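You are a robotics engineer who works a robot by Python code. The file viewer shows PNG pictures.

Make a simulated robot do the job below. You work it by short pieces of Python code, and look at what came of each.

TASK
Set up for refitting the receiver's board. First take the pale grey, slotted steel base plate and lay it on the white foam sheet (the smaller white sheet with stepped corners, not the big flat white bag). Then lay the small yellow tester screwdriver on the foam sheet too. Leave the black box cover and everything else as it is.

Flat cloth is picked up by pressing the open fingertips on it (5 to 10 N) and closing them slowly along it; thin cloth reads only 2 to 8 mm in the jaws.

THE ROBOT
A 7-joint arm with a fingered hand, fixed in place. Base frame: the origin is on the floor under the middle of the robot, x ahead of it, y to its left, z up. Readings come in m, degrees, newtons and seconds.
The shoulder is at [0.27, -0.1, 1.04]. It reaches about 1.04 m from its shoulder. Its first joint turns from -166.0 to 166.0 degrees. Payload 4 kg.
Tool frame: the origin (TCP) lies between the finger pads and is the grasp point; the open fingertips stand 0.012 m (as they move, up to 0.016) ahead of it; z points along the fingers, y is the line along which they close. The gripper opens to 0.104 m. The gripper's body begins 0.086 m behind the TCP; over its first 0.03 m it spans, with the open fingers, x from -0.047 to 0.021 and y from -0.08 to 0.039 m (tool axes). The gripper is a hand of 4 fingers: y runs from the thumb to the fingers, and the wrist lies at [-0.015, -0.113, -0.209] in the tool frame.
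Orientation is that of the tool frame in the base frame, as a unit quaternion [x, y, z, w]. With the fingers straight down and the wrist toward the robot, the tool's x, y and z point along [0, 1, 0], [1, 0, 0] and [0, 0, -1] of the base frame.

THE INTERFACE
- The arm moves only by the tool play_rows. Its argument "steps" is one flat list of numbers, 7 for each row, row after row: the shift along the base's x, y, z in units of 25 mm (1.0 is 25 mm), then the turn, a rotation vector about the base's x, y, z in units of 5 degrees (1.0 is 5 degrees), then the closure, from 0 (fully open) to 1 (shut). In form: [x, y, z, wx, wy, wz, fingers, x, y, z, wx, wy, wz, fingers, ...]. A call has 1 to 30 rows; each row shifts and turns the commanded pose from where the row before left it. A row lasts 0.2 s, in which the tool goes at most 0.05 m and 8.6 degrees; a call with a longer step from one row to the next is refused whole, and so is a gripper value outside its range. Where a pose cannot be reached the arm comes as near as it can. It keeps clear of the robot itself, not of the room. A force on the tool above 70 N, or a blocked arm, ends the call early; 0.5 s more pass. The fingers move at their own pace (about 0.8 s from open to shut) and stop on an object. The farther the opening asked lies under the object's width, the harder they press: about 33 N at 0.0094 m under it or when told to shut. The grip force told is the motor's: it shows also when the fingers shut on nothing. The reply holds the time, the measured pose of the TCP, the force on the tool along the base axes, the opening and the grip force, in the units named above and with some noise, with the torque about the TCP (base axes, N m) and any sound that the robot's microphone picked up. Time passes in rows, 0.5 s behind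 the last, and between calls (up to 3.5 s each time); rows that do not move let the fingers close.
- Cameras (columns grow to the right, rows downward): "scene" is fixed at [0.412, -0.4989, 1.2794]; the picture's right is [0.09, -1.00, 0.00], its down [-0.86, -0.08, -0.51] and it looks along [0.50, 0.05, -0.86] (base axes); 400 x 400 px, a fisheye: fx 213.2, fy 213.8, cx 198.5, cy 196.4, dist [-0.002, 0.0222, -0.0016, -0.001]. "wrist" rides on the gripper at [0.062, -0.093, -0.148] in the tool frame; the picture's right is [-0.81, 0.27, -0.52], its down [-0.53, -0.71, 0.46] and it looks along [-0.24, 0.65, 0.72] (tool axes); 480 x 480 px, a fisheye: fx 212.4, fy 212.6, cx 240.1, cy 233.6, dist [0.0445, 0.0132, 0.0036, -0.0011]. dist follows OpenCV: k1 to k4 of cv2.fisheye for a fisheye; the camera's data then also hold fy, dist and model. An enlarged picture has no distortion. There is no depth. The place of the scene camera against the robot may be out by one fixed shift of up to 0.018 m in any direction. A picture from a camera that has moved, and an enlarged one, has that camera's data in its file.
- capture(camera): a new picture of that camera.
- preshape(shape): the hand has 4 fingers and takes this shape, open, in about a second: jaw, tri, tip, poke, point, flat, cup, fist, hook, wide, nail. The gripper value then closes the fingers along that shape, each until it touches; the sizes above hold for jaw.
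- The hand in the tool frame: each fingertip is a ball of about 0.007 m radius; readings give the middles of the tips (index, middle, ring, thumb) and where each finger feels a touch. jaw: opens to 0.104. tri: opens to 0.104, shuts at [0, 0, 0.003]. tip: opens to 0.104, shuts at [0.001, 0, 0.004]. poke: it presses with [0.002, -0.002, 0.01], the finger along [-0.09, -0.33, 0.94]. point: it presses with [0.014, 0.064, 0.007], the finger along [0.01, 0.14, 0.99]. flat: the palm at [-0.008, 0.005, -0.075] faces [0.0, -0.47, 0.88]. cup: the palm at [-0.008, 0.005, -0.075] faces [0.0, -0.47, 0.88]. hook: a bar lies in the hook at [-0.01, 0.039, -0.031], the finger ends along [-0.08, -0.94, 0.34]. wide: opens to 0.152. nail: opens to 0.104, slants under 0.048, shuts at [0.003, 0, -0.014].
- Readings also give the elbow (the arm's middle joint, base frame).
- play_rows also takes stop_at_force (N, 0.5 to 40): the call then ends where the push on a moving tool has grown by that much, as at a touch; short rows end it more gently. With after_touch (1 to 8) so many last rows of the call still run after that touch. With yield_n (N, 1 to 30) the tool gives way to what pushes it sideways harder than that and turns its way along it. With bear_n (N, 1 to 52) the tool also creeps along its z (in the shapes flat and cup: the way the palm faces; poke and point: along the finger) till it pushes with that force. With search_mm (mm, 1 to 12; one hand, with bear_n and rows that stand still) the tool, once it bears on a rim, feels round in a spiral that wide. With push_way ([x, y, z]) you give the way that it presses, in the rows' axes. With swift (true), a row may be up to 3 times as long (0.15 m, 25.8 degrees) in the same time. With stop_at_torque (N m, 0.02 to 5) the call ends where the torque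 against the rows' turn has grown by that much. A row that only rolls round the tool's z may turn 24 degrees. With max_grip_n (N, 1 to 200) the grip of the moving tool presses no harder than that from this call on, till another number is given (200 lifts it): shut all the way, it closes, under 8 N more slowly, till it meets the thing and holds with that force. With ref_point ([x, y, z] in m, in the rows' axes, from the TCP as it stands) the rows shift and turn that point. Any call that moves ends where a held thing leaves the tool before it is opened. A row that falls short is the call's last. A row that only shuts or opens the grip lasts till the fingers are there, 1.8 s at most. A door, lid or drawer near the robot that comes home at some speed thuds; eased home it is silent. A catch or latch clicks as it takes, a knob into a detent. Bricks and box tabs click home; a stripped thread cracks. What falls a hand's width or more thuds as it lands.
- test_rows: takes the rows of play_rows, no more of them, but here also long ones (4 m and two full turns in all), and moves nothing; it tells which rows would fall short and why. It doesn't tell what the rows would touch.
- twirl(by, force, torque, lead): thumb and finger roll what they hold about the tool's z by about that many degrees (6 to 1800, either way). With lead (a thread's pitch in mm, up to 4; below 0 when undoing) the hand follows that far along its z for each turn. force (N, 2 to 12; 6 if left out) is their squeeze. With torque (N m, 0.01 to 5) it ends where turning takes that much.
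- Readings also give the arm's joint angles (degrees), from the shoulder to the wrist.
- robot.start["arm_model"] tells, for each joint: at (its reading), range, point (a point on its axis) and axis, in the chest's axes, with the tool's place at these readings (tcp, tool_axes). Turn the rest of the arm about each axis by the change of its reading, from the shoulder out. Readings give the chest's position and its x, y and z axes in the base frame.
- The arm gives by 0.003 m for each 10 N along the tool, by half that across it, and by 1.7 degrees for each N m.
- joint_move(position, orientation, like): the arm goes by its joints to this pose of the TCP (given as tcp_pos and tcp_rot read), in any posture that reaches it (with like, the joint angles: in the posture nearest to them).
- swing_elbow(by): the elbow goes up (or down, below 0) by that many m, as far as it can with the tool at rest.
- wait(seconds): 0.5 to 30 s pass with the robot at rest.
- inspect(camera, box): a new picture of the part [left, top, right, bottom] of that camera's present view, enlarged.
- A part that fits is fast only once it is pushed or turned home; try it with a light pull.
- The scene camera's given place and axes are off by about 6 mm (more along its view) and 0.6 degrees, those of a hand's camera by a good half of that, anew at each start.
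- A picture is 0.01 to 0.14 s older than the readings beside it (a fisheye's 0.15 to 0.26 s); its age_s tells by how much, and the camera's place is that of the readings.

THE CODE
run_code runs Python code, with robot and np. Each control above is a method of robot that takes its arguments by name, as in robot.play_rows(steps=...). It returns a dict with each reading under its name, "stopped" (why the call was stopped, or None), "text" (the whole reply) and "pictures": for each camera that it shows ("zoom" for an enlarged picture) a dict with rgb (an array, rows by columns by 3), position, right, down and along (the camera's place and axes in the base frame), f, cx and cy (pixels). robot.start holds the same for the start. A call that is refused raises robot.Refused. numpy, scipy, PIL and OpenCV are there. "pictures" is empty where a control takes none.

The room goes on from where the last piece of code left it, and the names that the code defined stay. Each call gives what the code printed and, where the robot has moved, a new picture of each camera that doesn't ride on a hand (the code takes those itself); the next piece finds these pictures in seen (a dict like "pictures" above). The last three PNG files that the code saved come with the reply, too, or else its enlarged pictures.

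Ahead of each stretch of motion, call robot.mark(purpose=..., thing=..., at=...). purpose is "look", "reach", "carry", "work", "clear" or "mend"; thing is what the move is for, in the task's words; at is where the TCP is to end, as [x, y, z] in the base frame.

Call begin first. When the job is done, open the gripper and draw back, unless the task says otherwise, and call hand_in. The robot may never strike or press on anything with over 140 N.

Request:
begin()

```text
The code runs in /workdir/runs/start0.
clock: 0.0
tcp_pos: [0.5896, 0.1707, 0.9549]
tcp_rot: [0.707, 0.708, 0.0, 0.0]
force: [0.0, -0.1, 0.3]
torque: [0.0, -0.02, -0.01]
gripper_width: 0.1035
gripper_force: 0.0
shape: jaw
fingertips: [[0.0062, 0.0584, 0.003], [-0.0108, 0.059, 0.0041], [-0.0279, 0.059, -0.0004], [0.0001, -0.0593, 0.0025]]
joint angles: [-51.4, 6.3, 0.0, 140.1, -74.7, 29.2, 117.7]
elbow: [0.3246, -0.0306, 1.4548]
chest position: [0.272, 0.0003, 1.0388]
chest axes: [[1.0, 0.0002, -0.0015], [-0.0002, 1.0, 0.0002], [0.0015, -0.0002, 1.0]]
at 0 s; pictures: scene
```

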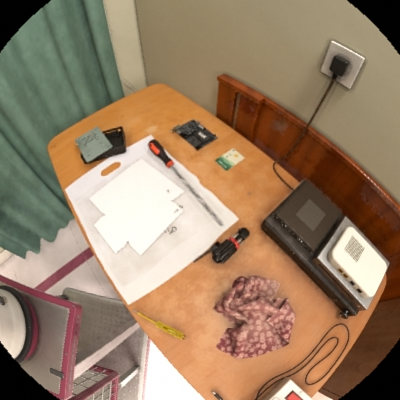

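```python
import numpy as np
from PIL import Image
print(robot.start.keys())
for k,v in robot.start.items():
    if k!='pictures': print(k,v)
for k,v in robot.start['pictures'].items():
    print(k,{a:b for a,b in v.items() if a!='rgb'})
z1=robot.inspect(camera='scene',box=[65,110,145,190])
z2=robot.inspect(camera='scene',box=[120,285,200,365])
z3=robot.inspect(camera='scene',box=[50,110,260,320])
for z in (z1,z2,z3):
    print(z['text'])
    print({a:(b if a!='rgb' else b.shape) for a,b in z['pictures']['zoom'].items()})
```

```text
dict_keys(['stopped', 'text', 'clock', 'tcp_pos', 'tcp_rot', 'force', 'torque', 'gripper_width', 'gripper_force', 'shape', 'fingertips', 'joint angles', 'elbow', 'chest position', 'chest axes', 'pictures', 'arm_model'])
stopped None
text clock: 0.0
tcp_pos: [0.5896, 0.1707, 0.9549]
tcp_rot: [0.707, 0.708, 0.0, 0.0]
force: [0.0, -0.1, 0.3]
torque: [0.0, -0.02, -0.01]
gripper_width: 0.1035
gripper_force: 0.0
shape: jaw
fingertips: [[0.0062, 0.0584, 0.003], [-0.0108, 0.059, 0.0041], [-0.0279, 0.059, -0.0004], [0.0001, -0.0593, 0.0025]]
joint angles: [-51.4, 6.3, 0.0, 140.1, -74.7, 29.2, 117.7]
elbow: [0.3246, -0.0306, 1.4548]
chest position: [0.272, 0.0003, 1.0388]
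chest axes: [[1.0, 0.0002, -0.0015], [-0.0002, 1.0, 0.0002], [0.0015, -0.0002, 1.0]]
clock 0.0
tcp_pos [0.5896, 0.1707, 0.9549]
tcp_rot [0.707, 0.708, 0.0, 0.0]
force [0.0, -0.1, 0.3]
torque [0.0, -0.02, -0.01]
gripper_width 0.1035
gripper_force 0.0
shape jaw
fingertips [[0.0062, 0.0584, 0.003], [-0.0108, 0.059, 0.0041], [-0.0279, 0.059, -0.0004], [0.0001, -0.0593, 0.0025]]
joint angles [-51.4, 6.3, 0.0, 140.1, -74.7, 29.2, 117.7]
elbow [0.3246, -0.0306, 1.4548]
chest position [0.272, 0.0003, 1.0388]
chest axes [[1.0, 0.0002, -0.0015], [-0.0002, 1.0, 0.0002], [0.0015, -0.0002, 1.0]]
arm_model {'at': [-51.43, 6.34, -0.01, 140.1, -74.74, 29.2, 117.66], 'range': [[-164.0, 164.0], [-84.0, 118.0], [-147.0, 147.0], [2.0, 147.0], [-164.0, 164.0], [-115.0, 115.0], [-172.0, 172.0]], 'point': [[-0.0013, -0.0998, -0.1429], [-0.0015, -0.0997, 0.0011], [0.0071, -0.0887, 0.1275], [0.0519, -0.0319, 0.4181], [0.1143, 0.0462, 0.3401], [0.2028, 0.1566, 0.1271], [0.245, 0.1566, 0.0713]], 'axis': [[0.0015, -0.0002, -1.0], [-0.7819, 0.6234, -0.0013], [0.0674, 0.0866, 0.994], [-0.7817, 0.6236, -0.0013], [0.346, 0.4319, -0.8329], [-0.7063, -0.4644, -0.5342], [0.6033, -0.0001, -0.7975]], 'slides': [False, False, False, False, False, False, False], 'tcp': [0.3166, 0.1716, -0.0819], 'tool_axes': [[-0.0001, 1.0, -0.0003], [1.0, 0.0001, 0.0019], [0.0019, -0.0003, -1.0]]}
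scene {'position': array([ 0.412 , -0.4989,  1.2794]), 'right': array([ 0.0897, -0.996 ,  0.    ]), 'down': array([-0.8588, -0.0773, -0.5064]), 'along': array([ 0.5043,  0.0454, -0.8623]), 'f': 213.2, 'cx': 198.5, 'cy': 196.4, 'fy': 213.8, 'dist': array([-0.002 ,  0.0222, -0.0016, -0.001 ]), 'model': 'fisheye', 'age_s': 0.194}
wrist {'position': array([0.4982, 0.2338, 1.1031]), 'right': array([ 0.2765, -0.8095,  0.5179]), 'down': array([-0.7131, -0.5341, -0.4542]), 'along': array([ 0.6443, -0.2437, -0.7249]), 'f': 212.4, 'cx': 240.1, 'cy': 233.6, 'fy': 212.6, 'dist': array([ 0.0445,  0.0132,  0.0036, -0.0011]), 'model': 'fisheye', 'age_s': 0.173}
3.66 times; it has an f, cx and cy of its own
{'position': array([ 0.412 , -0.4989,  1.2794]), 'right': array([ 0.0897, -0.996 ,  0.    ]), 'down': array([-0.8588, -0.0773, -0.5064]), 'along': array([ 0.5043,  0.0454, -0.8623]), 'f': 780.3, 'cx': 600.0, 'cy': 405.4, 'age_s': 0.194, 'rgb': (400, 400, 3)}
3.04 times; it has an f, cx and cy of its own
{'position': array([ 0.412 , -0.4989,  1.2794]), 'right': array([ 0.0897, -0.996 ,  0.    ]), 'down': array([-0.8588, -0.0773, -0.5064]), 'along': array([ 0.5043,  0.0454, -0.8623]), 'f': 648.5, 'cx': 356.8, 'cy': -285.4, 'age_s': 0.194, 'rgb': (400, 400, 3)}
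1.43 times; it has an f, cx and cy of its own
{'position': array([ 0.412 , -0.4989,  1.2794]), 'right': array([ 0.0897, -0.996 ,  0.    ]), 'down': array([-0.8588, -0.0773, -0.5064]), 'along': array([ 0.5043,  0.0454, -0.8623]), 'f': 304.7, 'cx': 294.9, 'cy': 157.1, 'age_s': 0.194, 'rgb': (400, 400, 3)}
at 0 s; pictures: 002_zoom.png, 003_zoom.png, 004_zoom.png
```

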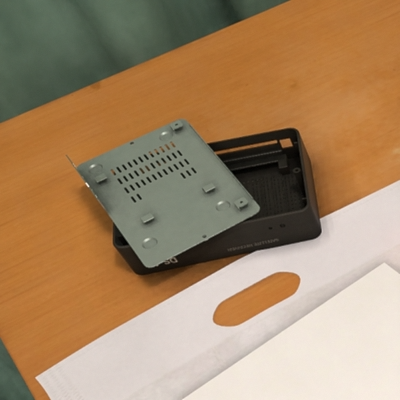

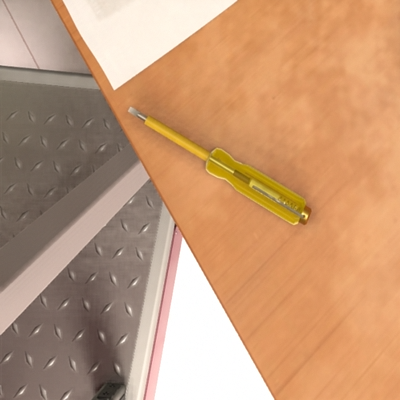

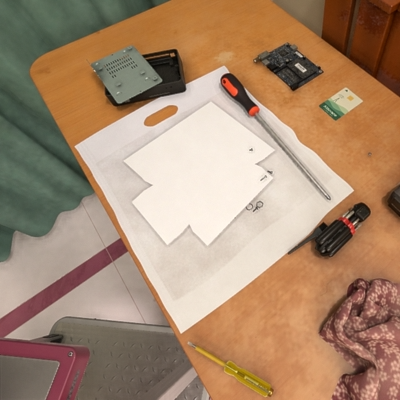

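```python
w=robot.capture(camera='wrist')
W0=w['pictures']['wrist']
print({a:(b if a!='rgb' else b.shape) for a,b in W0.items()})
Image.fromarray(W0['rgb']).resize((960,960),Image.LANCZOS).save('w0.png')
zs=robot.inspect(camera='scene',box=[72,118,128,174])
ZS=zs['pictures']['zoom']
print(zs['text'],{a:(b if a!='rgb' else b.shape) for a,b in ZS.items()})
Image.fromarray(ZS['rgb']).resize((1000,1000),Image.LANCZOS).save('zs.png')
```

```text
{'position': array([0.4982, 0.2338, 1.1031]), 'right': array([ 0.2765, -0.8095,  0.5179]), 'down': array([-0.7131, -0.5341, -0.4542]), 'along': array([ 0.6443, -0.2437, -0.7249]), 'f': 212.4, 'cx': 240.1, 'cy': 233.6, 'fy': 212.6, 'dist': array([ 0.0445,  0.0132,  0.0036, -0.0011]), 'model': 'fisheye', 'age_s': 0.173, 'rgb': (480, 480, 3)}
5.15 times; it has an f, cx and cy of its own {'position': array([ 0.412 , -0.4989,  1.2794]), 'right': array([ 0.0897, -0.996 ,  0.    ]), 'down': array([-0.8588, -0.0773, -0.5064]), 'along': array([ 0.5043,  0.0454, -0.8623]), 'f': 1097.6, 'cx': 778.0, 'cy': 499.9, 'age_s': 0.194, 'rgb': (400, 400, 3)}
at 0 s; pictures: w0.png, zs.png
```

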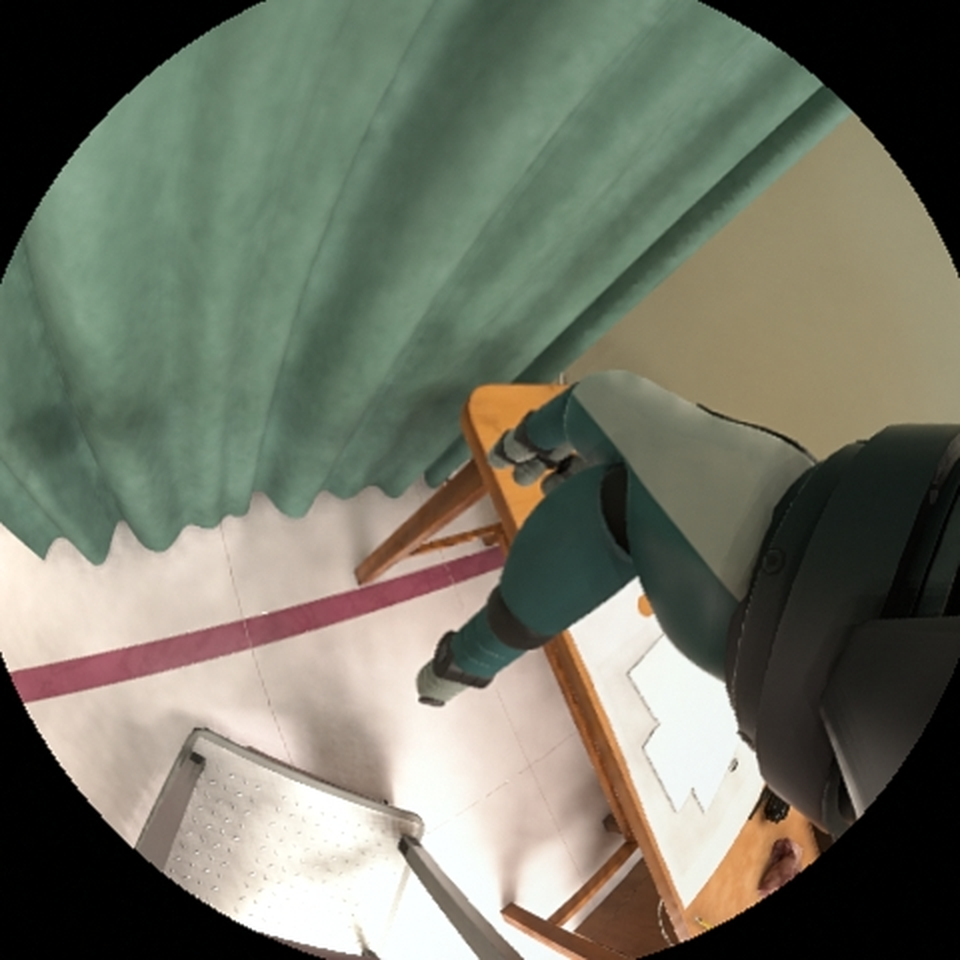

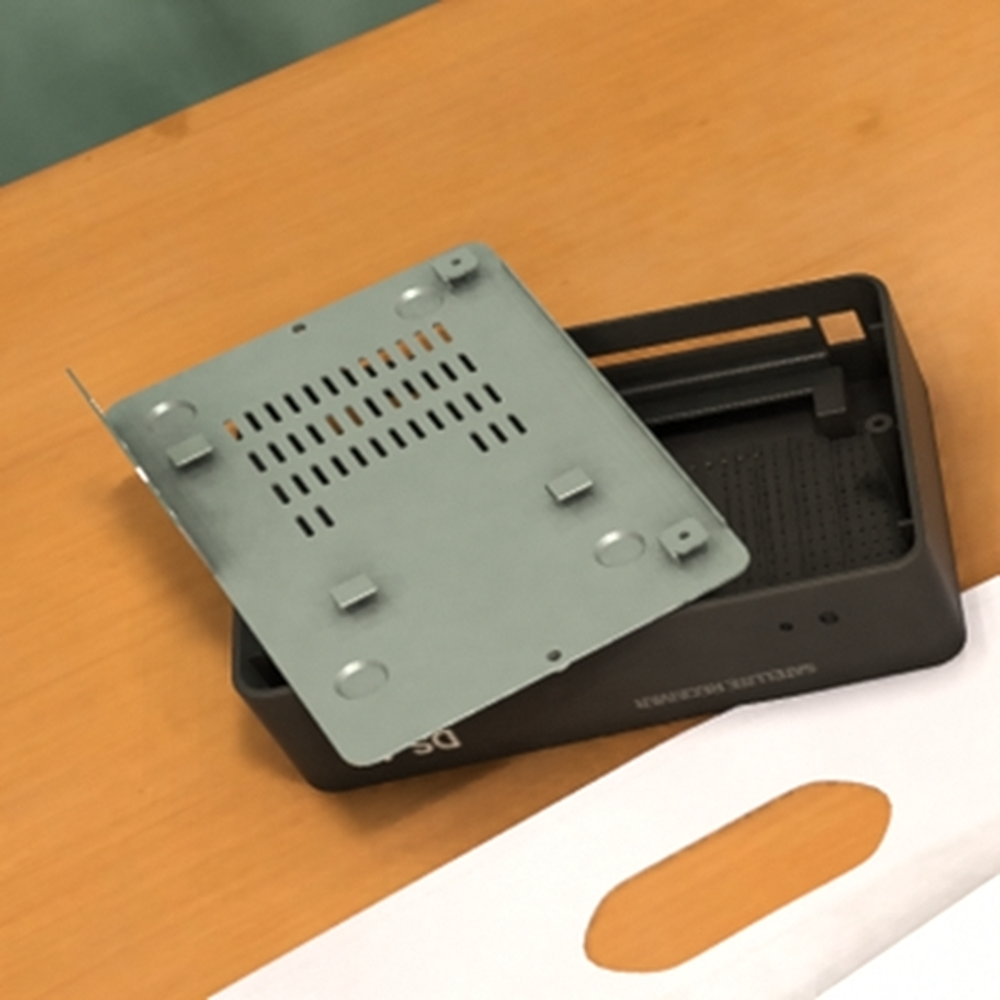

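```python
import cv2
from scipy.spatial.transform import Rotation as R
def ray(P,u,v):
    if 'dist' in P and P.get('model')=='fisheye':
        K=np.array([[P['f'],0,P['cx']],[0,P['fy'],P['cy']],[0,0,1]])
        xd=(u-P['cx'])/P['f']; yd=(v-P['cy'])/P['fy']
        td=np.hypot(xd,yd); t=td; k=P['dist']
        for i in range(30):
            f=t*(1+k[0]*t**2+k[1]*t**4+k[2]*t**6+k[3]*t**8)-td
            df=1+3*k[0]*t**2+5*k[1]*t**4+7*k[2]*t**6+9*k[3]*t**8
            t-=f/df
        d=np.array([np.sin(t)*xd/td,np.sin(t)*yd/td,np.cos(t)])
    else:
        d=np.array([(u-P['cx'])/P['f'],(v-P['cy'])/P.get('fy',P['f']),1.])
    d=d[0]*np.array(P['right'])+d[1]*np.array(P['down'])+d[2]*np.array(P['along'])
    return np.array(P['position']),d/np.linalg.norm(d)
def proj(P,X):
    X=np.array(X)-P['position']
    x,y,z=X@P['right'],X@P['down'],X@P['along']
    if 'dist' in P and P.get('model')=='fisheye':
        r=np.hypot(x,y);t=np.arctan2(r,z);k=P['dist']
        td=t*(1+k[0]*t**2+k[1]*t**4+k[2]*t**6+k[3]*t**8)
        return np.array([P['cx']+P['f']*td*x/r,P['cy']+P['fy']*td*y/r])
    return np.array([P['cx']+P['f']*x/z,P['cy']+P.get('fy',P['f'])*y/z])
def onz(P,u,v,z):
    o,d=ray(P,u,v); return o+d*(z-o[2])/d[2]
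def tri(*rays):
    A=np.zeros((3,3));b=np.zeros(3)
    for o,d in rays:
        M=np.eye(3)-np.outer(d,d);A+=M;b+=M@o
    X=np.linalg.solve(A,b)
    return X,[np.linalg.norm(np.cross(X-o,d)) for o,d in rays]
def save(P,name,s=2.5):
    im=Image.fromarray(P['rgb']);im.resize((int(im.width*s),int(im.height*s)),Image.LANCZOS).save(name)
def up(u,v,s=2.5): return ((u+.5)/s-.5,(v+.5)/s-.5)
ZW=robot.inspect(camera='wrist',box=[290,310,400,470])['pictures']['zoom']
print({a:(b if a!='rgb' else b.shape) for a,b in ZW.items()})
save(ZW,'zw.png',2)
ZF=robot.inspect(camera='scene',box=[80,150,200,270])['pictures']['zoom']
save(ZF,'zf.png',2.5)
ZT=robot.inspect(camera='wrist',box=[220,170,300,250])['pictures']['zoom']
save(ZT,'zt.png',2)
```

```text
{'position': array([0.4982, 0.2338, 1.1031]), 'right': array([ 0.2765, -0.8095,  0.5179]), 'down': array([-0.7131, -0.5341, -0.4542]), 'along': array([ 0.6443, -0.2437, -0.7249]), 'f': 253.1, 'cx': -63.0, 'cy': -63.0, 'age_s': 0.173, 'rgb': (480, 480, 3)}
at 0 s; pictures: zw.png, zf.png, zt.png
```

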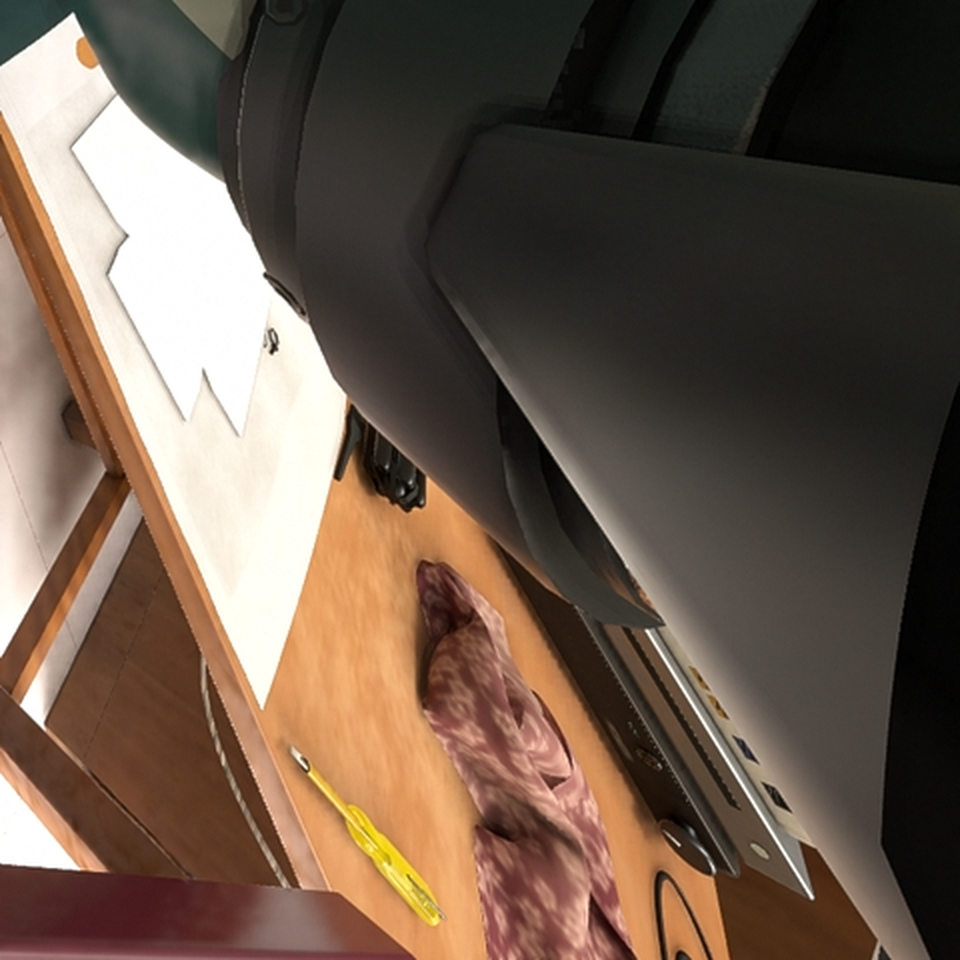

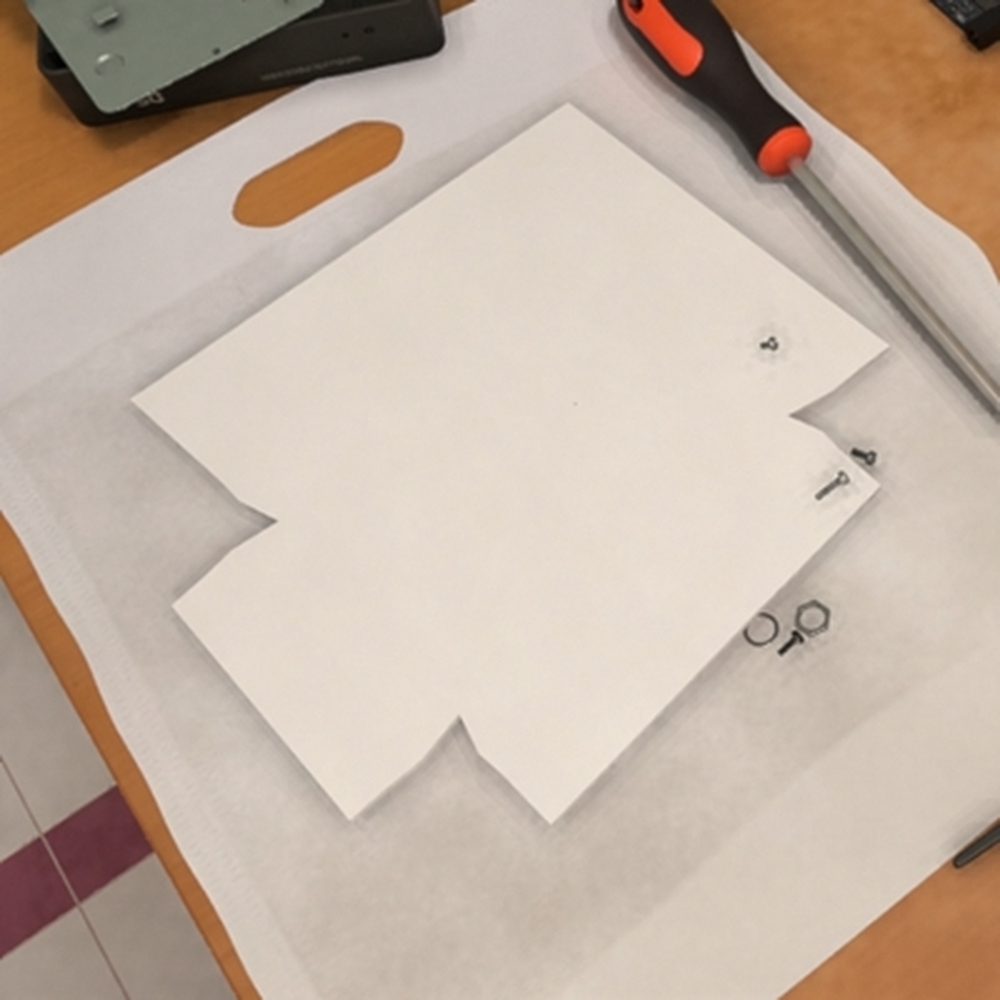

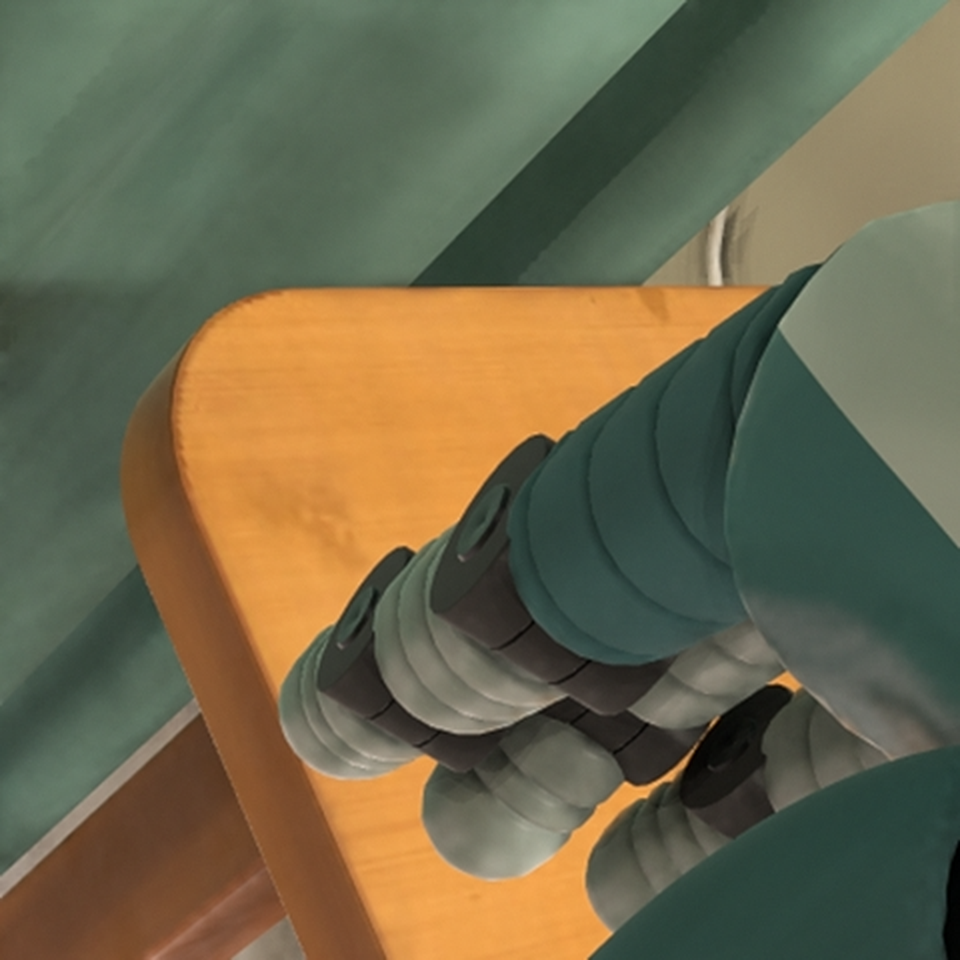

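```python
pairs=[((131,400),(72,148)),((277,520),(128,236)),((172,606),(108,273)),((351,820),(188,420)),((460,716),(204,369)),((552,824),(240,435))]
for a,b in pairs:
    X,e=tri(ray(ZF,*up(*a,2.5)),ray(ZW,*up(*b,2)));print(X.round(4),np.round(e,4))
Z2=z2['pictures']['zoom']
for a,b in [((114,90),(262,708)),((129,110),(291,749)),((308,216),(440,918))]:
    X,e=tri(ray(Z2,*a),ray(ZW,*up(*b,2)));print(X.round(4),np.round(e,4))
```

```text
[ 0.667  -0.1426  0.7653] [0.0067 0.0067]
[ 0.6232 -0.2136  0.7629] [0.0069 0.0069]
[ 0.5883 -0.1866  0.7631] [0.0052 0.0052]
[ 0.5205 -0.2727  0.7614] [0.0044 0.0044]
[ 0.557  -0.3     0.7616] [0.0063 0.0063]
[ 0.5251 -0.3397  0.7594] [0.005 0.005]
[ 0.3977 -0.3291  0.7555] [0.0023 0.0023]
[ 0.3871 -0.3444  0.7612] [0.0025 0.0025]
[ 0.3396 -0.4733  0.7625] [0.0038 0.0038]
at 0 s; pictures: none, as the robot has not moved
```

```python
zt=0.758
# box: bottom corners and top corners
for nm,p in dict(bl=(318,790),br=(966,655)).items(): print(nm,onz(ZS,*up(*p),zt).round(4))
for h in (0.03,0.035,0.04):
  print(h)
  for nm,p in dict(tl=(236,692),tr=(918,562),trr=(882,273)).items(): print(nm,onz(ZS,*up(*p),zt+h).round(4))
zp=zt+0.036
pl=dict(A=(98,408),B=(485,235),C=(757,575),D=(347,775),fl=(68,370),fl2=(215,570),h1=(298,328),h2=(554,655))
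PL={k:onz(ZS,*up(*p),zp) for k,p in pl.items()}
for k in PL: print(k,PL[k].round(4))
for a,b in ('AB','BC','CD','DA'): 
    d=PL[b]-PL[a];print(a,b,np.linalg.norm(d).round(4),np.degrees(np.arctan2(d[1],d[0])).round(1))
foam=[(131,400),(568,102),(889,348),(790,414),(880,486),(552,824),(460,716),(351,820),(172,606),(277,520)]
FO=np.array([onz(ZF,*up(*p),0.761) for p in foam]);print(FO.round(3))
print('screws',[onz(ZF,*up(*p),0.761).round(3) for p in [(768,344),(833,485)]])
print('tester',[onz(Z2,*p,0.763).round(3) for p in [(129,110),(210,160),(308,216)]])
```

```text
bl [ 0.8113 -0.0634  0.758 ]
br [ 0.8684 -0.2094  0.758 ]
0.03
tl [ 0.8154 -0.0577  0.788 ]
tr [ 0.8706 -0.2063  0.788 ]
trr [ 0.9708 -0.1681  0.788 ]
0.035
tl [ 0.8113 -0.0622  0.793 ]
tr [ 0.8659 -0.2092  0.793 ]
trr [ 0.9651 -0.1715  0.793 ]
0.04
tl [ 0.8072 -0.0666  0.798 ]
tr [ 0.8613 -0.2122  0.798 ]
trr [ 0.9594 -0.1748  0.798 ]
A [0.8979 0.0092 0.794 ]
B [ 0.969  -0.0643  0.794 ]
C [ 0.8574 -0.1726  0.794 ]
D [ 0.7886 -0.0984  0.794 ]
fl [0.9104 0.0225 0.794 ]
fl2 [ 0.8473 -0.0424  0.794 ]
h1 [ 0.9304 -0.0293  0.794 ]
h2 [ 0.8282 -0.1329  0.794 ]
A B 0.1022 -46.0
B C 0.1554 -135.9
C D 0.1012 132.9
D A 0.1534 44.5
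[[ 0.677 -0.138  0.761]
 [ 0.841 -0.273  0.761]
 [ 0.727 -0.43   0.761]
 [ 0.694 -0.396  0.761]
 [ 0.666 -0.434  0.761]
 [ 0.53  -0.34   0.761]
 [ 0.564 -0.3    0.761]
 [ 0.525 -0.273  0.761]
 [ 0.595 -0.185  0.761]
 [ 0.631 -0.211  0.761]]
screws [array([ 0.725, -0.382,  0.761]), array([ 0.665, -0.417,  0.761])]
tester [array([ 0.39 , -0.345,  0.763]), array([ 0.367, -0.406,  0.763]), array([ 0.343, -0.474,  0.763])]
at 0 s; pictures: none, as the robot has not moved
```

```python
def Rdown(yaw_deg):
    # tool y heading = yaw (deg from base x), z down
    a=np.radians(yaw_deg);y=np.array([np.cos(a),np.sin(a),0]);z=np.array([0,0,-1.]);x=np.cross(y,z)
    return R.from_matrix(np.c_[x,y,z])
last=dict(robot.start)
def pose(r=None):
    r=r or last
    return np.array(r['tcp_pos']),R.from_quat(r['tcp_rot'])
def ease(n):
    t=np.linspace(0,1,n+1);return 0.5-0.5*np.cos(np.pi*t)
def rows_from(ps,Rs,cs):
    out=[]
    for i in range(1,len(ps)):
        out+=list((ps[i]-ps[i-1])/0.025)+list(np.degrees((Rs[i]*Rs[i-1].inv()).as_rotvec())/5)+[float(cs[i])]
    return [float(x) for x in out]
def bez(pts,t):
    pts=[np.array(p,float) for p in pts]
    while len(pts)>1: pts=[(1-t)*a+t*b for a,b in zip(pts[:-1],pts[1:])]
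    return pts[0]
def path(p1,R1,c0,c1,n,via=(),start=None):
    p0,R0=start or pose()
    s=ease(n); rv=(R1*R0.inv()).as_rotvec()
    tt=np.linspace(0,1,200);cur=np.array([bez([p0,*via,p1],t) for t in tt])
    L=np.r_[0,np.cumsum(np.linalg.norm(np.diff(cur,axis=0),axis=1))]
    ts=np.interp(s*L[-1],L,tt) if L[-1]>1e-6 else s
    ps=[bez([p0,*via,p1],t) for t in ts]
    Rs=[R.from_rotvec(rv*t)*R0 for t in s]
    cs=c0+(c1-c0)*s
    return rows_from(ps,Rs,cs)
def play(rows,**k):
    global last
    last=robot.play_rows(steps=rows,**k);print(last['text']);return last
hover=np.array([0.868,-0.070,0.905])
rows=path(hover,Rdown(-45.5),0,0.15,14)
print(np.abs(np.array(rows).reshape(-1,7)).max(0))
print(robot.test_rows(steps=rows)['text'])
# whole plan test
def longrows(seq):
    p,Rr=pose();ps=[p]+[np.array(s[0]) for s in seq];Rs=[Rr]+[s[1] for s in seq]
    return rows_from(ps,Rs,[0]*len(ps))
seq=[(hover,Rdown(-45.5)),([0.88,-0.08,0.795],Rdown(-45.5)),([0.86,-0.1,0.86],Rdown(-45.5)),([0.72,-0.26,0.77],Rdown(-45)),([0.70,-0.26,0.85],Rdown(-45)),([0.355,-0.44,0.85],Rdown(-20)),([0.355,-0.44,0.76],Rdown(-20)),([0.355,-0.44,0.85],Rdown(-20)),([0.59,-0.3,0.77],Rdown(-20))]
print(robot.test_rows(steps=longrows(seq))['text'])
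```

```text
[1.23899656 1.07121578 0.22207589 0.         0.         1.0142723
 0.15      ]
every row is in reach
fingertips at the last pose, as now bent (base frame): [[0.912, -0.107, 0.903], [0.9, -0.119, 0.902], [0.888, -0.131, 0.906], [0.826, -0.027, 0.904]]
would fall short: row 6, 7, 8, 9 (row 6: joint 4 at its end (1 is at the shoulder); short by 0.332 m and 22.0 degrees; no clear posture reaches the last pose from here; it does with the tool turned by [5.0, 14.0, 0.0] degrees about the base axes)
fingertips at the last pose, as now bent (base frame): [[0.645, -0.314, 0.768], [0.64, -0.33, 0.767], [0.635, -0.346, 0.771], [0.533, -0.279, 0.769]]
at 0 s; pictures: scene
```

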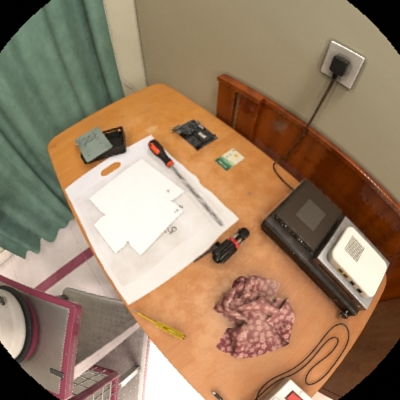

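```python
from scipy.optimize import least_squares
AM=robot.start['arm_model'];CP=np.array(robot.start['chest position']);CA=np.array(robot.start['chest axes']).T
def fk(q):
    Rm=np.eye(3);t=np.zeros(3);pts=[]
    for i in range(7):
        p=np.array(AM['point'][i]);a=np.array(AM['axis'][i]);a=a/np.linalg.norm(a)
        pts.append(CP+CA@(Rm@p+t))
        Ri=R.from_rotvec(a*np.radians(q[i]-AM['at'][i])).as_matrix()
        t=t+Rm@(p-Ri@p);Rm=Rm@Ri
    return CP+CA@(Rm@np.array(AM['tcp'])+t),R.from_matrix(CA@Rm@np.array(AM['tool_axes']).T),np.array(pts)
rg=np.array(AM['range'])
def ik(p,Rt,q0,w=2e-5):
    q0=np.clip(np.array(q0,float),rg[:,0]+.1,rg[:,1]-.1)
    def f(q):
        a,b,_=fk(q);return np.r_[a-p,0.2*(b*Rt.inv()).as_rotvec(),w*(q-q0)]
    s=least_squares(f,q0,bounds=(rg[:,0],rg[:,1]))
    return s.x,np.linalg.norm(s.fun[:6])
def chain(seq,q,n=6):
    p0,R0,_=fk(q)
    for p1,R1 in seq:
        p1=np.array(p1);rv=(R1*R0.inv()).as_rotvec();em=0
        for t in np.linspace(0,1,n+1)[1:]:
            q,e=ik(p0+(p1-p0)*t,R.from_rotvec(rv*t)*R0,q);em=max(em,e)
        print(p1,q.round(0),round(em,4),'elbow',fk(q)[2][3].round(2),'wrist',fk(q)[2][5].round(2))
        p0,R0=p1,R1
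    return q
q0=robot.start['joint angles']
base=[(hover,Rdown(-45.5)),([0.88,-0.08,0.795],Rdown(-45.5)),([0.86,-0.1,0.86],Rdown(-45.5))]
A=base+[([0.72,-0.26,0.77],Rdown(-40)),([0.70,-0.26,0.85],Rdown(-45)),([0.5,-0.4,0.87],Rdown(-120)),([0.355,-0.44,0.85],Rdown(-200)),([0.355,-0.44,0.76],Rdown(-200)),([0.355,-0.44,0.85],Rdown(-200)),([0.59,-0.3,0.77],Rdown(-220))]
B=base+[([0.72,-0.26,0.77],Rdown(-40)),([0.70,-0.26,0.85],Rdown(-45)),([0.55,-0.4,0.87],Rdown(60)),([0.355,-0.44,0.85],Rdown(160)),([0.355,-0.44,0.76],Rdown(160)),([0.355,-0.44,0.85],Rdown(160)),([0.59,-0.3,0.77],Rdown(140))]
C=base+[([0.72,-0.26,0.77],Rdown(-40)),([0.70,-0.26,0.85],Rdown(-45)),([0.355,-0.44,0.85],Rdown(-20)),([0.355,-0.44,0.76],Rdown(-20)),([0.355,-0.44,0.85],Rdown(-20)),([0.59,-0.3,0.77],Rdown(-40))]
for s in (A,B,C):
    chain(s,q0);print(robot.test_rows(steps=longrows(s))['text']);print()
```

```text
[ 0.868 -0.07   0.905] [-20.  31. -11. 111. -58.  29. 106.] 0.0 elbow [ 0.51 -0.02  1.38] wrist [0.78 0.   1.11]
[ 0.88  -0.08   0.795] [-26.  45. -21. 110. -69.  18. 124.] 0.0 elbow [0.57 0.03 1.31] wrist [ 0.79 -0.01  1.  ]
[ 0.86 -0.1   0.86] [-22.  36. -18. 114. -65.  21. 115.] 0.0 elbow [ 0.53 -0.01  1.36] wrist [ 0.77 -0.03  1.07]
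[ 0.72 -0.26  0.77] [  19.   38.    4.  137. -150.   33.  172.] 0.0 elbow [ 0.55 -0.19  1.35] wrist [ 0.62 -0.2   0.98]
[ 0.7  -0.26  0.85] [  13.   24.   -3.  140. -135.   24.  163.] 0.0 elbow [ 0.48 -0.15  1.41] wrist [ 0.61 -0.19  1.06]
[ 0.5  -0.4   0.87] [ 21.  21. -17. 142. -69.  34. 148.] 0.0 elbow [ 0.44 -0.18  1.42] wrist [ 0.54 -0.29  1.08]
[ 0.355 -0.44   0.85 ] [ 45.  30. -20. 130. -20.  51. 152.] 0.0 elbow [ 0.44 -0.28  1.39] wrist [ 0.47 -0.46  1.06]
[ 0.355 -0.44   0.76 ] [ 46.  43. -18. 129. -19.  40. 155.] 0.0 elbow [ 0.48 -0.34  1.32] wrist [ 0.47 -0.46  0.97]
[ 0.355 -0.44   0.85 ] [ 45.  30. -20. 130. -20.  51. 152.] 0.0 elbow [ 0.44 -0.28  1.39] wrist [ 0.47 -0.46  1.06]
[ 0.59 -0.3   0.77] [ 20.  45. -15. 116.  17.  59. 172.] 0.0 elbow [ 0.58 -0.22  1.31] wrist [ 0.69 -0.36  0.98]
every row is in reach
fingertips at the last pose, as now bent (base frame): [[0.541, -0.267, 0.768], [0.551, -0.253, 0.767], [0.562, -0.24, 0.771], [0.634, -0.337, 0.769]]

[ 0.868 -0.07   0.905] [-20.  31. -11. 111. -58.  29. 106.] 0.0 elbow [ 0.51 -0.02  1.38] wrist [0.78 0.   1.11]
[ 0.88  -0.08   0.795] [-26.  45. -21. 110. -69.  18. 124.] 0.0 elbow [0.57 0.03 1.31] wrist [ 0.79 -0.01  1.  ]
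[ 0.86 -0.1   0.86] [-22.  36. -18. 114. -65.  21. 115.] 0.0 elbow [ 0.53 -0.01  1.36] wrist [ 0.77 -0.03  1.07]
[ 0.72 -0.26  0.77] [  19.   38.    4.  137. -150.   33.  172.] 0.0 elbow [ 0.55 -0.19  1.35] wrist [ 0.62 -0.2   0.98]
[ 0.7  -0.26  0.85] [  13.   24.   -3.  140. -135.   24.  163.] 0.0 elbow [ 0.48 -0.15  1.41] wrist [ 0.61 -0.19  1.06]
[ 0.55 -0.4   0.87] [  90.   36.   38.  120. -164.  -48.   53.] 0.0 elbow [ 0.29 -0.38  1.36] wrist [ 0.51 -0.51  1.08]
[ 0.355 -0.44   0.85 ] [  13.   48.  -62.  130. -164.  -50.  -67.] 0.0 elbow [ 0.58 -0.21  1.31] wrist [ 0.47 -0.46  1.06]
[ 0.355 -0.44   0.76 ] [  20.   57.  -51.  129. -156.  -41.  -68.] 0.0 elbow [ 0.61 -0.25  1.25] wrist [ 0.47 -0.46  0.97]
[ 0.355 -0.44   0.85 ] [  12.   48.  -62.  130. -164.  -50.  -67.] 0.0 elbow [ 0.58 -0.21  1.31] wrist [ 0.47 -0.46  1.06]
[ 0.59 -0.3   0.77] [  -5.   57.  -48.  116. -140.  -71.  -32.] 0.0 elbow [ 0.64 -0.1   1.25] wrist [ 0.69 -0.36  0.98]
every row is in reach
fingertips at the last pose, as now bent (base frame): [[0.541, -0.267, 0.768], [0.551, -0.253, 0.767], [0.562, -0.24, 0.771], [0.634, -0.337, 0.769]]

[ 0.868 -0.07   0.905] [-20.  31. -11. 111. -58.  29. 106.] 0.0 elbow [ 0.51 -0.02  1.38] wrist [0.78 0.   1.11]
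[ 0.88  -0.08   0.795] [-26.  45. -21. 110. -69.  18. 124.] 0.0 elbow [0.57 0.03 1.31] wrist [ 0.79 -0.01  1.  ]
[ 0.86 -0.1   0.86] [-22.  36. -18. 114. -65.  21. 115.] 0.0 elbow [ 0.53 -0.01  1.36] wrist [ 0.77 -0.03  1.07]
[ 0.72 -0.26  0.77] [  19.   38.    4.  137. -150.   33.  172.] 0.0 elbow [ 0.55 -0.19  1.35] wrist [ 0.62 -0.2   0.98]
[ 0.7  -0.26  0.85] [  13.   24.   -3.  140. -135.   24.  163.] 0.0 elbow [ 0.48 -0.15  1.41] wrist [ 0.61 -0.19  1.06]
[ 0.355 -0.44   0.85 ] [ 148.   40.   62.  145. -164.   -3.   88.] 0.0349 elbow [ 0.04 -0.28  1.35] wrist [ 0.24 -0.42  1.06]
[ 0.355 -0.44   0.76 ] [ 141.   55.   51.  144. -164.   10.   78.] 0.0 elbow [ 0.01 -0.35  1.26] wrist [ 0.24 -0.42  0.97]
[ 0.355 -0.44   0.85 ] [ 148.   40.   62.  145. -159.   -3.   83.] 0.0 elbow [ 0.05 -0.28  1.35] wrist [ 0.24 -0.42  1.06]
[ 0.59 -0.3   0.77] [  96.   89.   78.  147. -131.   85.   94.] 0.0438 elbow [ 0.26 -0.53  1.04] wrist [ 0.53 -0.26  0.99]
would fall short: row 6, 7, 8, 9 (row 6: joint 4 at its end (1 is at the shoulder); short by 0.332 m and 22.0 degrees; no clear posture reaches the last pose from here; it does with the tool turned by [10.0, 11.0, 0.0] degrees about the base axes)
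fingertips at the last pose, as now bent (base frame): [[0.637, -0.332, 0.768], [0.627, -0.346, 0.767], [0.616, -0.359, 0.771], [0.544, -0.261, 0.769]]
at 0 s; pictures: scene
```

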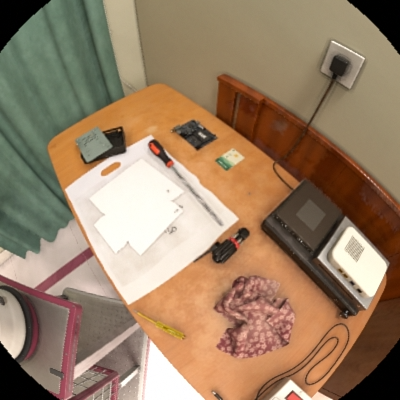

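```python
robot.mark(purpose='reach',thing='pale grey slotted steel base plate',at=[0.878,-0.08,0.795])
last=robot.preshape(shape='wide');print(last['text'])
rows=path(hover,Rdown(-45.5),0,0.13,13)
play(rows)
W1=robot.capture(camera='wrist')['pictures']['wrist'];save(W1,'w1.png',2)
for k in 'ABCD':print(k,proj(W1,PL[k]).round(0))
```

```text
clock: 0.9
tcp_pos: [0.5896, 0.1702, 0.9547]
tcp_rot: [0.707, 0.708, 0.0, 0.0]
force: [0.3, 0.4, 0.6]
torque: [0.0, -0.01, 0.02]
gripper_width: 0.1502
gripper_force: 0.1
shape: wide
fingertips: [[0.0054, 0.0822, -0.0135], [-0.0112, 0.0814, -0.0118], [-0.0282, 0.0824, -0.0156], [-0.0016, -0.0829, -0.0142]]
joint angles: [-51.4, 6.3, 0.0, 140.1, -74.7, 29.1, 117.6]
elbow: [0.3246, -0.0306, 1.4548]
chest position: [0.272, 0.0002, 1.0388]
chest axes: [[1.0, 0.0, -0.0015], [0.0, 1.0, 0.0002], [0.0015, -0.0002, 1.0]]
clock: 4.7
tcp_pos: [0.8652, -0.0667, 0.9058]
tcp_rot: [0.925, 0.381, 0.001, -0.001]
force: [0.4, 0.3, 1.0]
torque: [0.0, 0.05, 0.01]
gripper_width: 0.1319
gripper_force: 0.2
shape: wide
fingertips: [[0.0055, 0.0723, -0.0061], [-0.0117, 0.0727, -0.0053], [-0.0279, 0.0733, -0.0096], [-0.0001, -0.0741, -0.0075]]
joint angles: [-21.5, 30.7, -12.5, 111.2, -56.7, 29.0, 105.7]
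elbow: [0.5055, -0.0181, 1.3834]
joints allow a turn about the tool's z of: [160.0, -360.0]
chest position: [0.2724, -0.0, 1.0387]
chest axes: [[1.0, 0.0, -0.0018], [0.0, 1.0, 0.0005], [0.0018, -0.0005, 1.0]]
A [131. 293.]
B [170. 232.]
C [257. 286.]
D [237. 347.]
at 5 s; pictures: scene, w1.png
```

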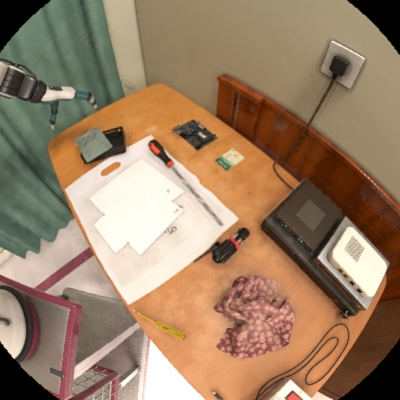

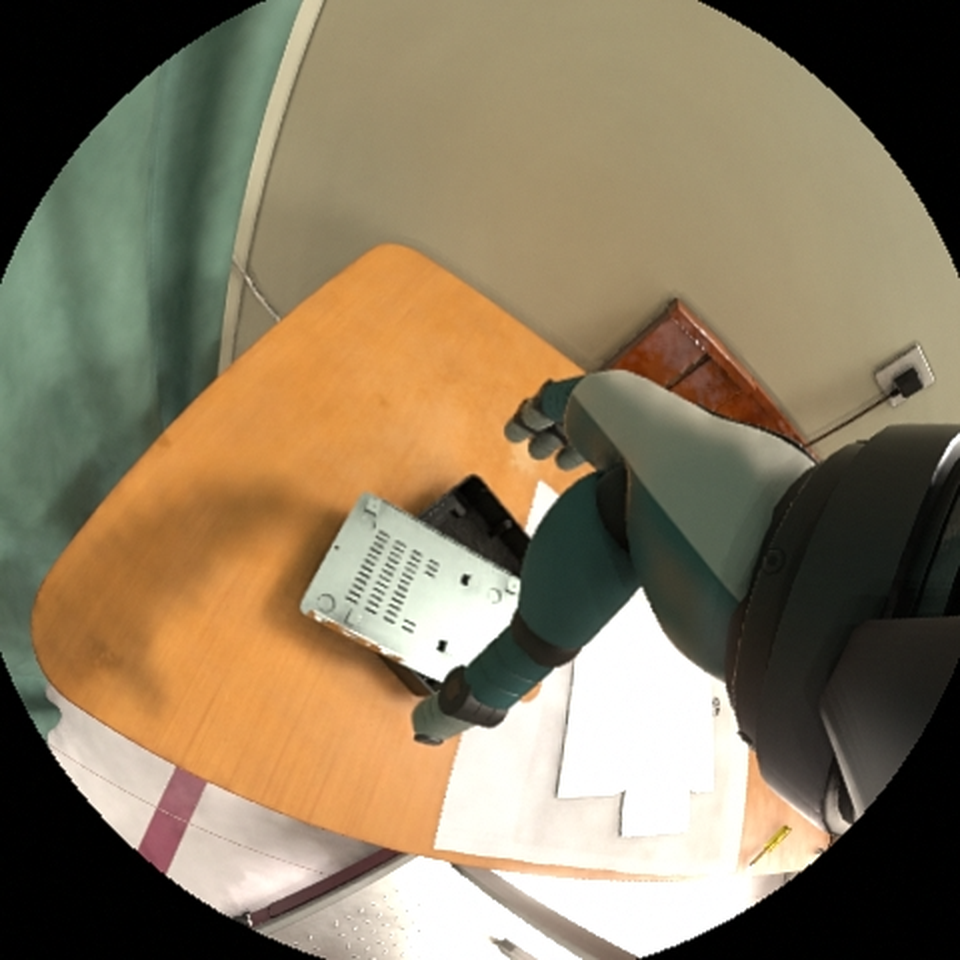

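```python
r=robot.inspect(camera='wrist',box=[140,225,280,365]);print(r['text']);ZP=r['pictures']['zoom'];save(ZP,'zp.png',2)
print({a:(b if a!='rgb' else b.shape) for a,b in ZP.items()})
r=robot.inspect(camera='wrist',box=[145,280,225,360]);ZP2=r['pictures']['zoom'];save(ZP2,'zp2.png',2)
r=robot.inspect(camera='wrist',box=[175,230,265,320]);ZP3=r['pictures']['zoom'];save(ZP3,'zp3.png',2)
```

```text
2.86 times; it has an f, cx and cy of its own
{'position': array([0.8467, 0.0425, 1.0561]), 'right': array([-0.3828, -0.7679,  0.5136]), 'down': array([-0.8796,  0.1329, -0.4568]), 'along': array([ 0.2826, -0.6266, -0.7263]), 'f': 607.2, 'cx': 348.1, 'cy': 26.1, 'age_s': 0.199, 'rgb': (480, 480, 3)}
at 5 s; pictures: zp.png, zp2.png, zp3.png
```

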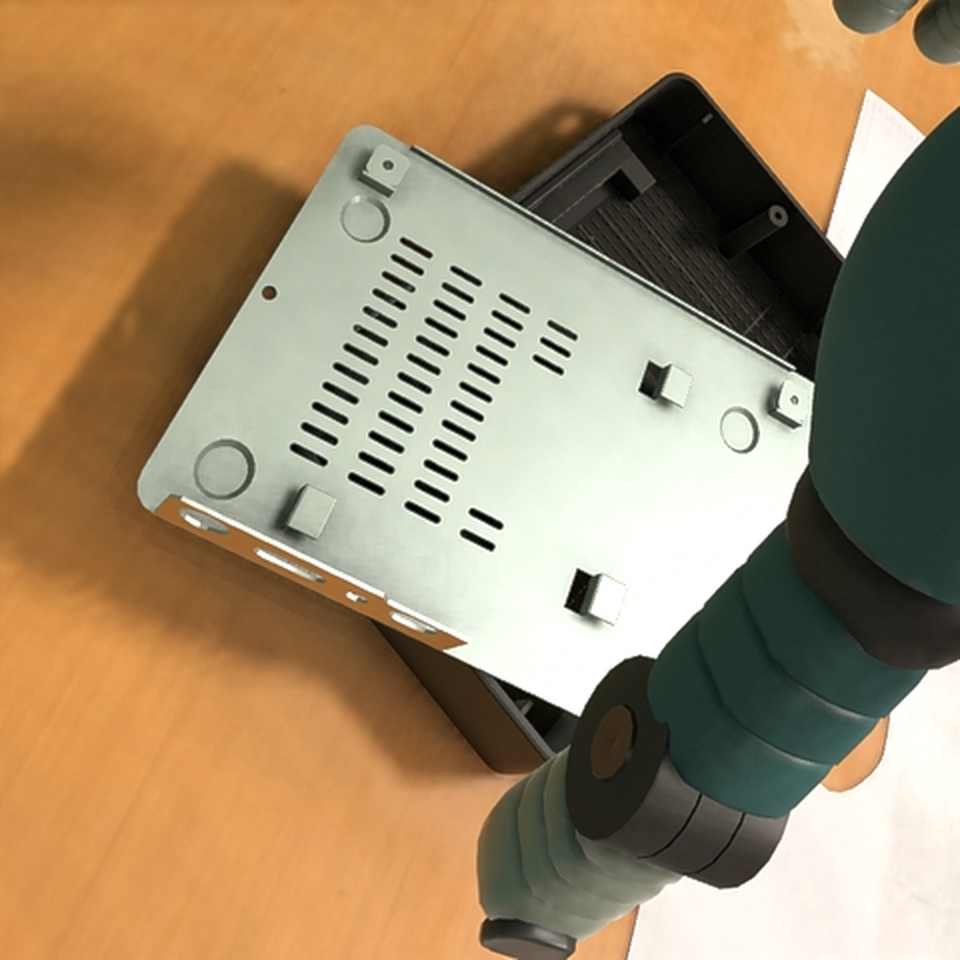

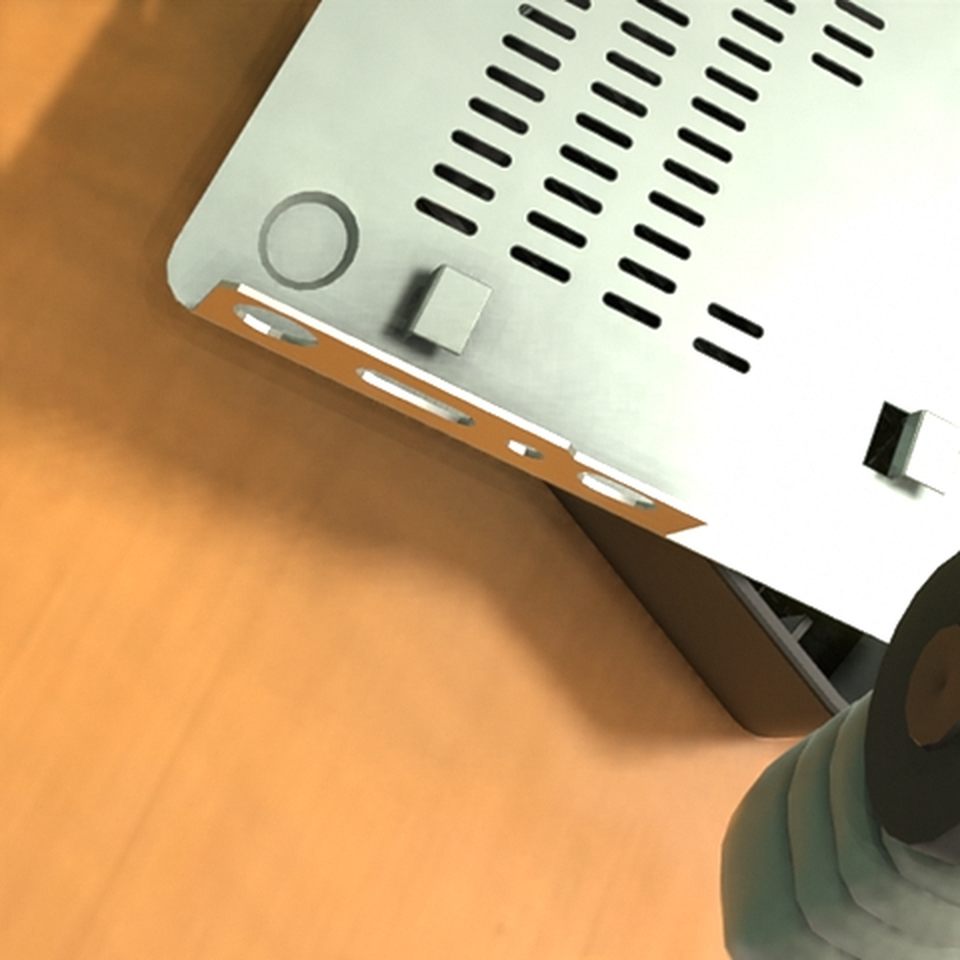

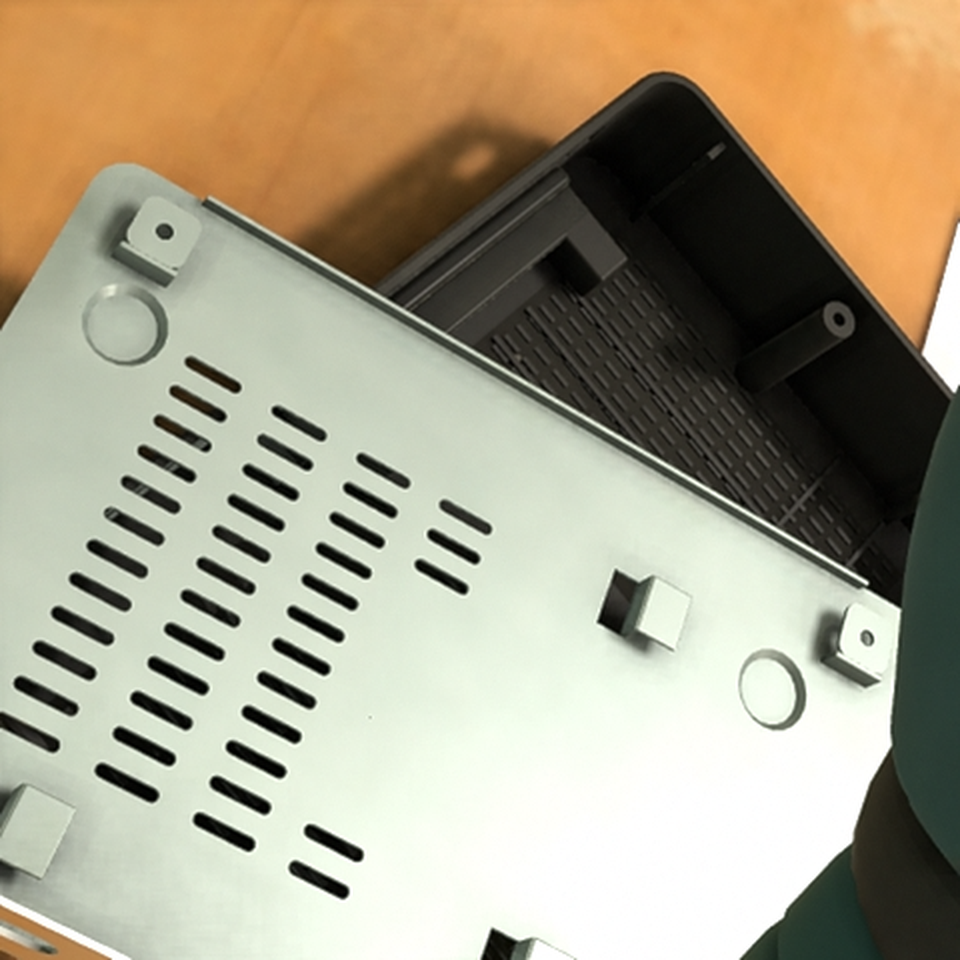

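```python
r=robot.inspect(camera='wrist',box=[265,350,365,450]);ZQ=r['pictures']['zoom'];save(ZQ,'zq.png',2)
r=robot.inspect(camera='scene',box=[40,78,104,142]);ZH=r['pictures']['zoom'];save(ZH,'zh.png',2.5)
r=robot.inspect(camera='wrist',box=[365,400,410,445]);ZR=r['pictures']['zoom'];save(ZR,'zr.png',2)
p,Rr=pose()
for t in last['fingertips']:
    X=p+Rr.apply(t);print(X.round(4),(proj(ZH,X)*2.5+.75).round(0),(proj(ZP,X)*2+.5).round(0))
```

```text
[ 0.92   -0.1142  0.9118] [846. 597.] [795. -53.]
[ 0.9081 -0.1266  0.911 ] [870. 624.] [866.  -1.]
[ 0.897  -0.1384  0.9152] [887. 636.] [947.  32.]
[ 0.8129 -0.0142  0.9134] [387. 794.] [539. 871.]
at 5 s; pictures: zq.png, zh.png, zr.png
```

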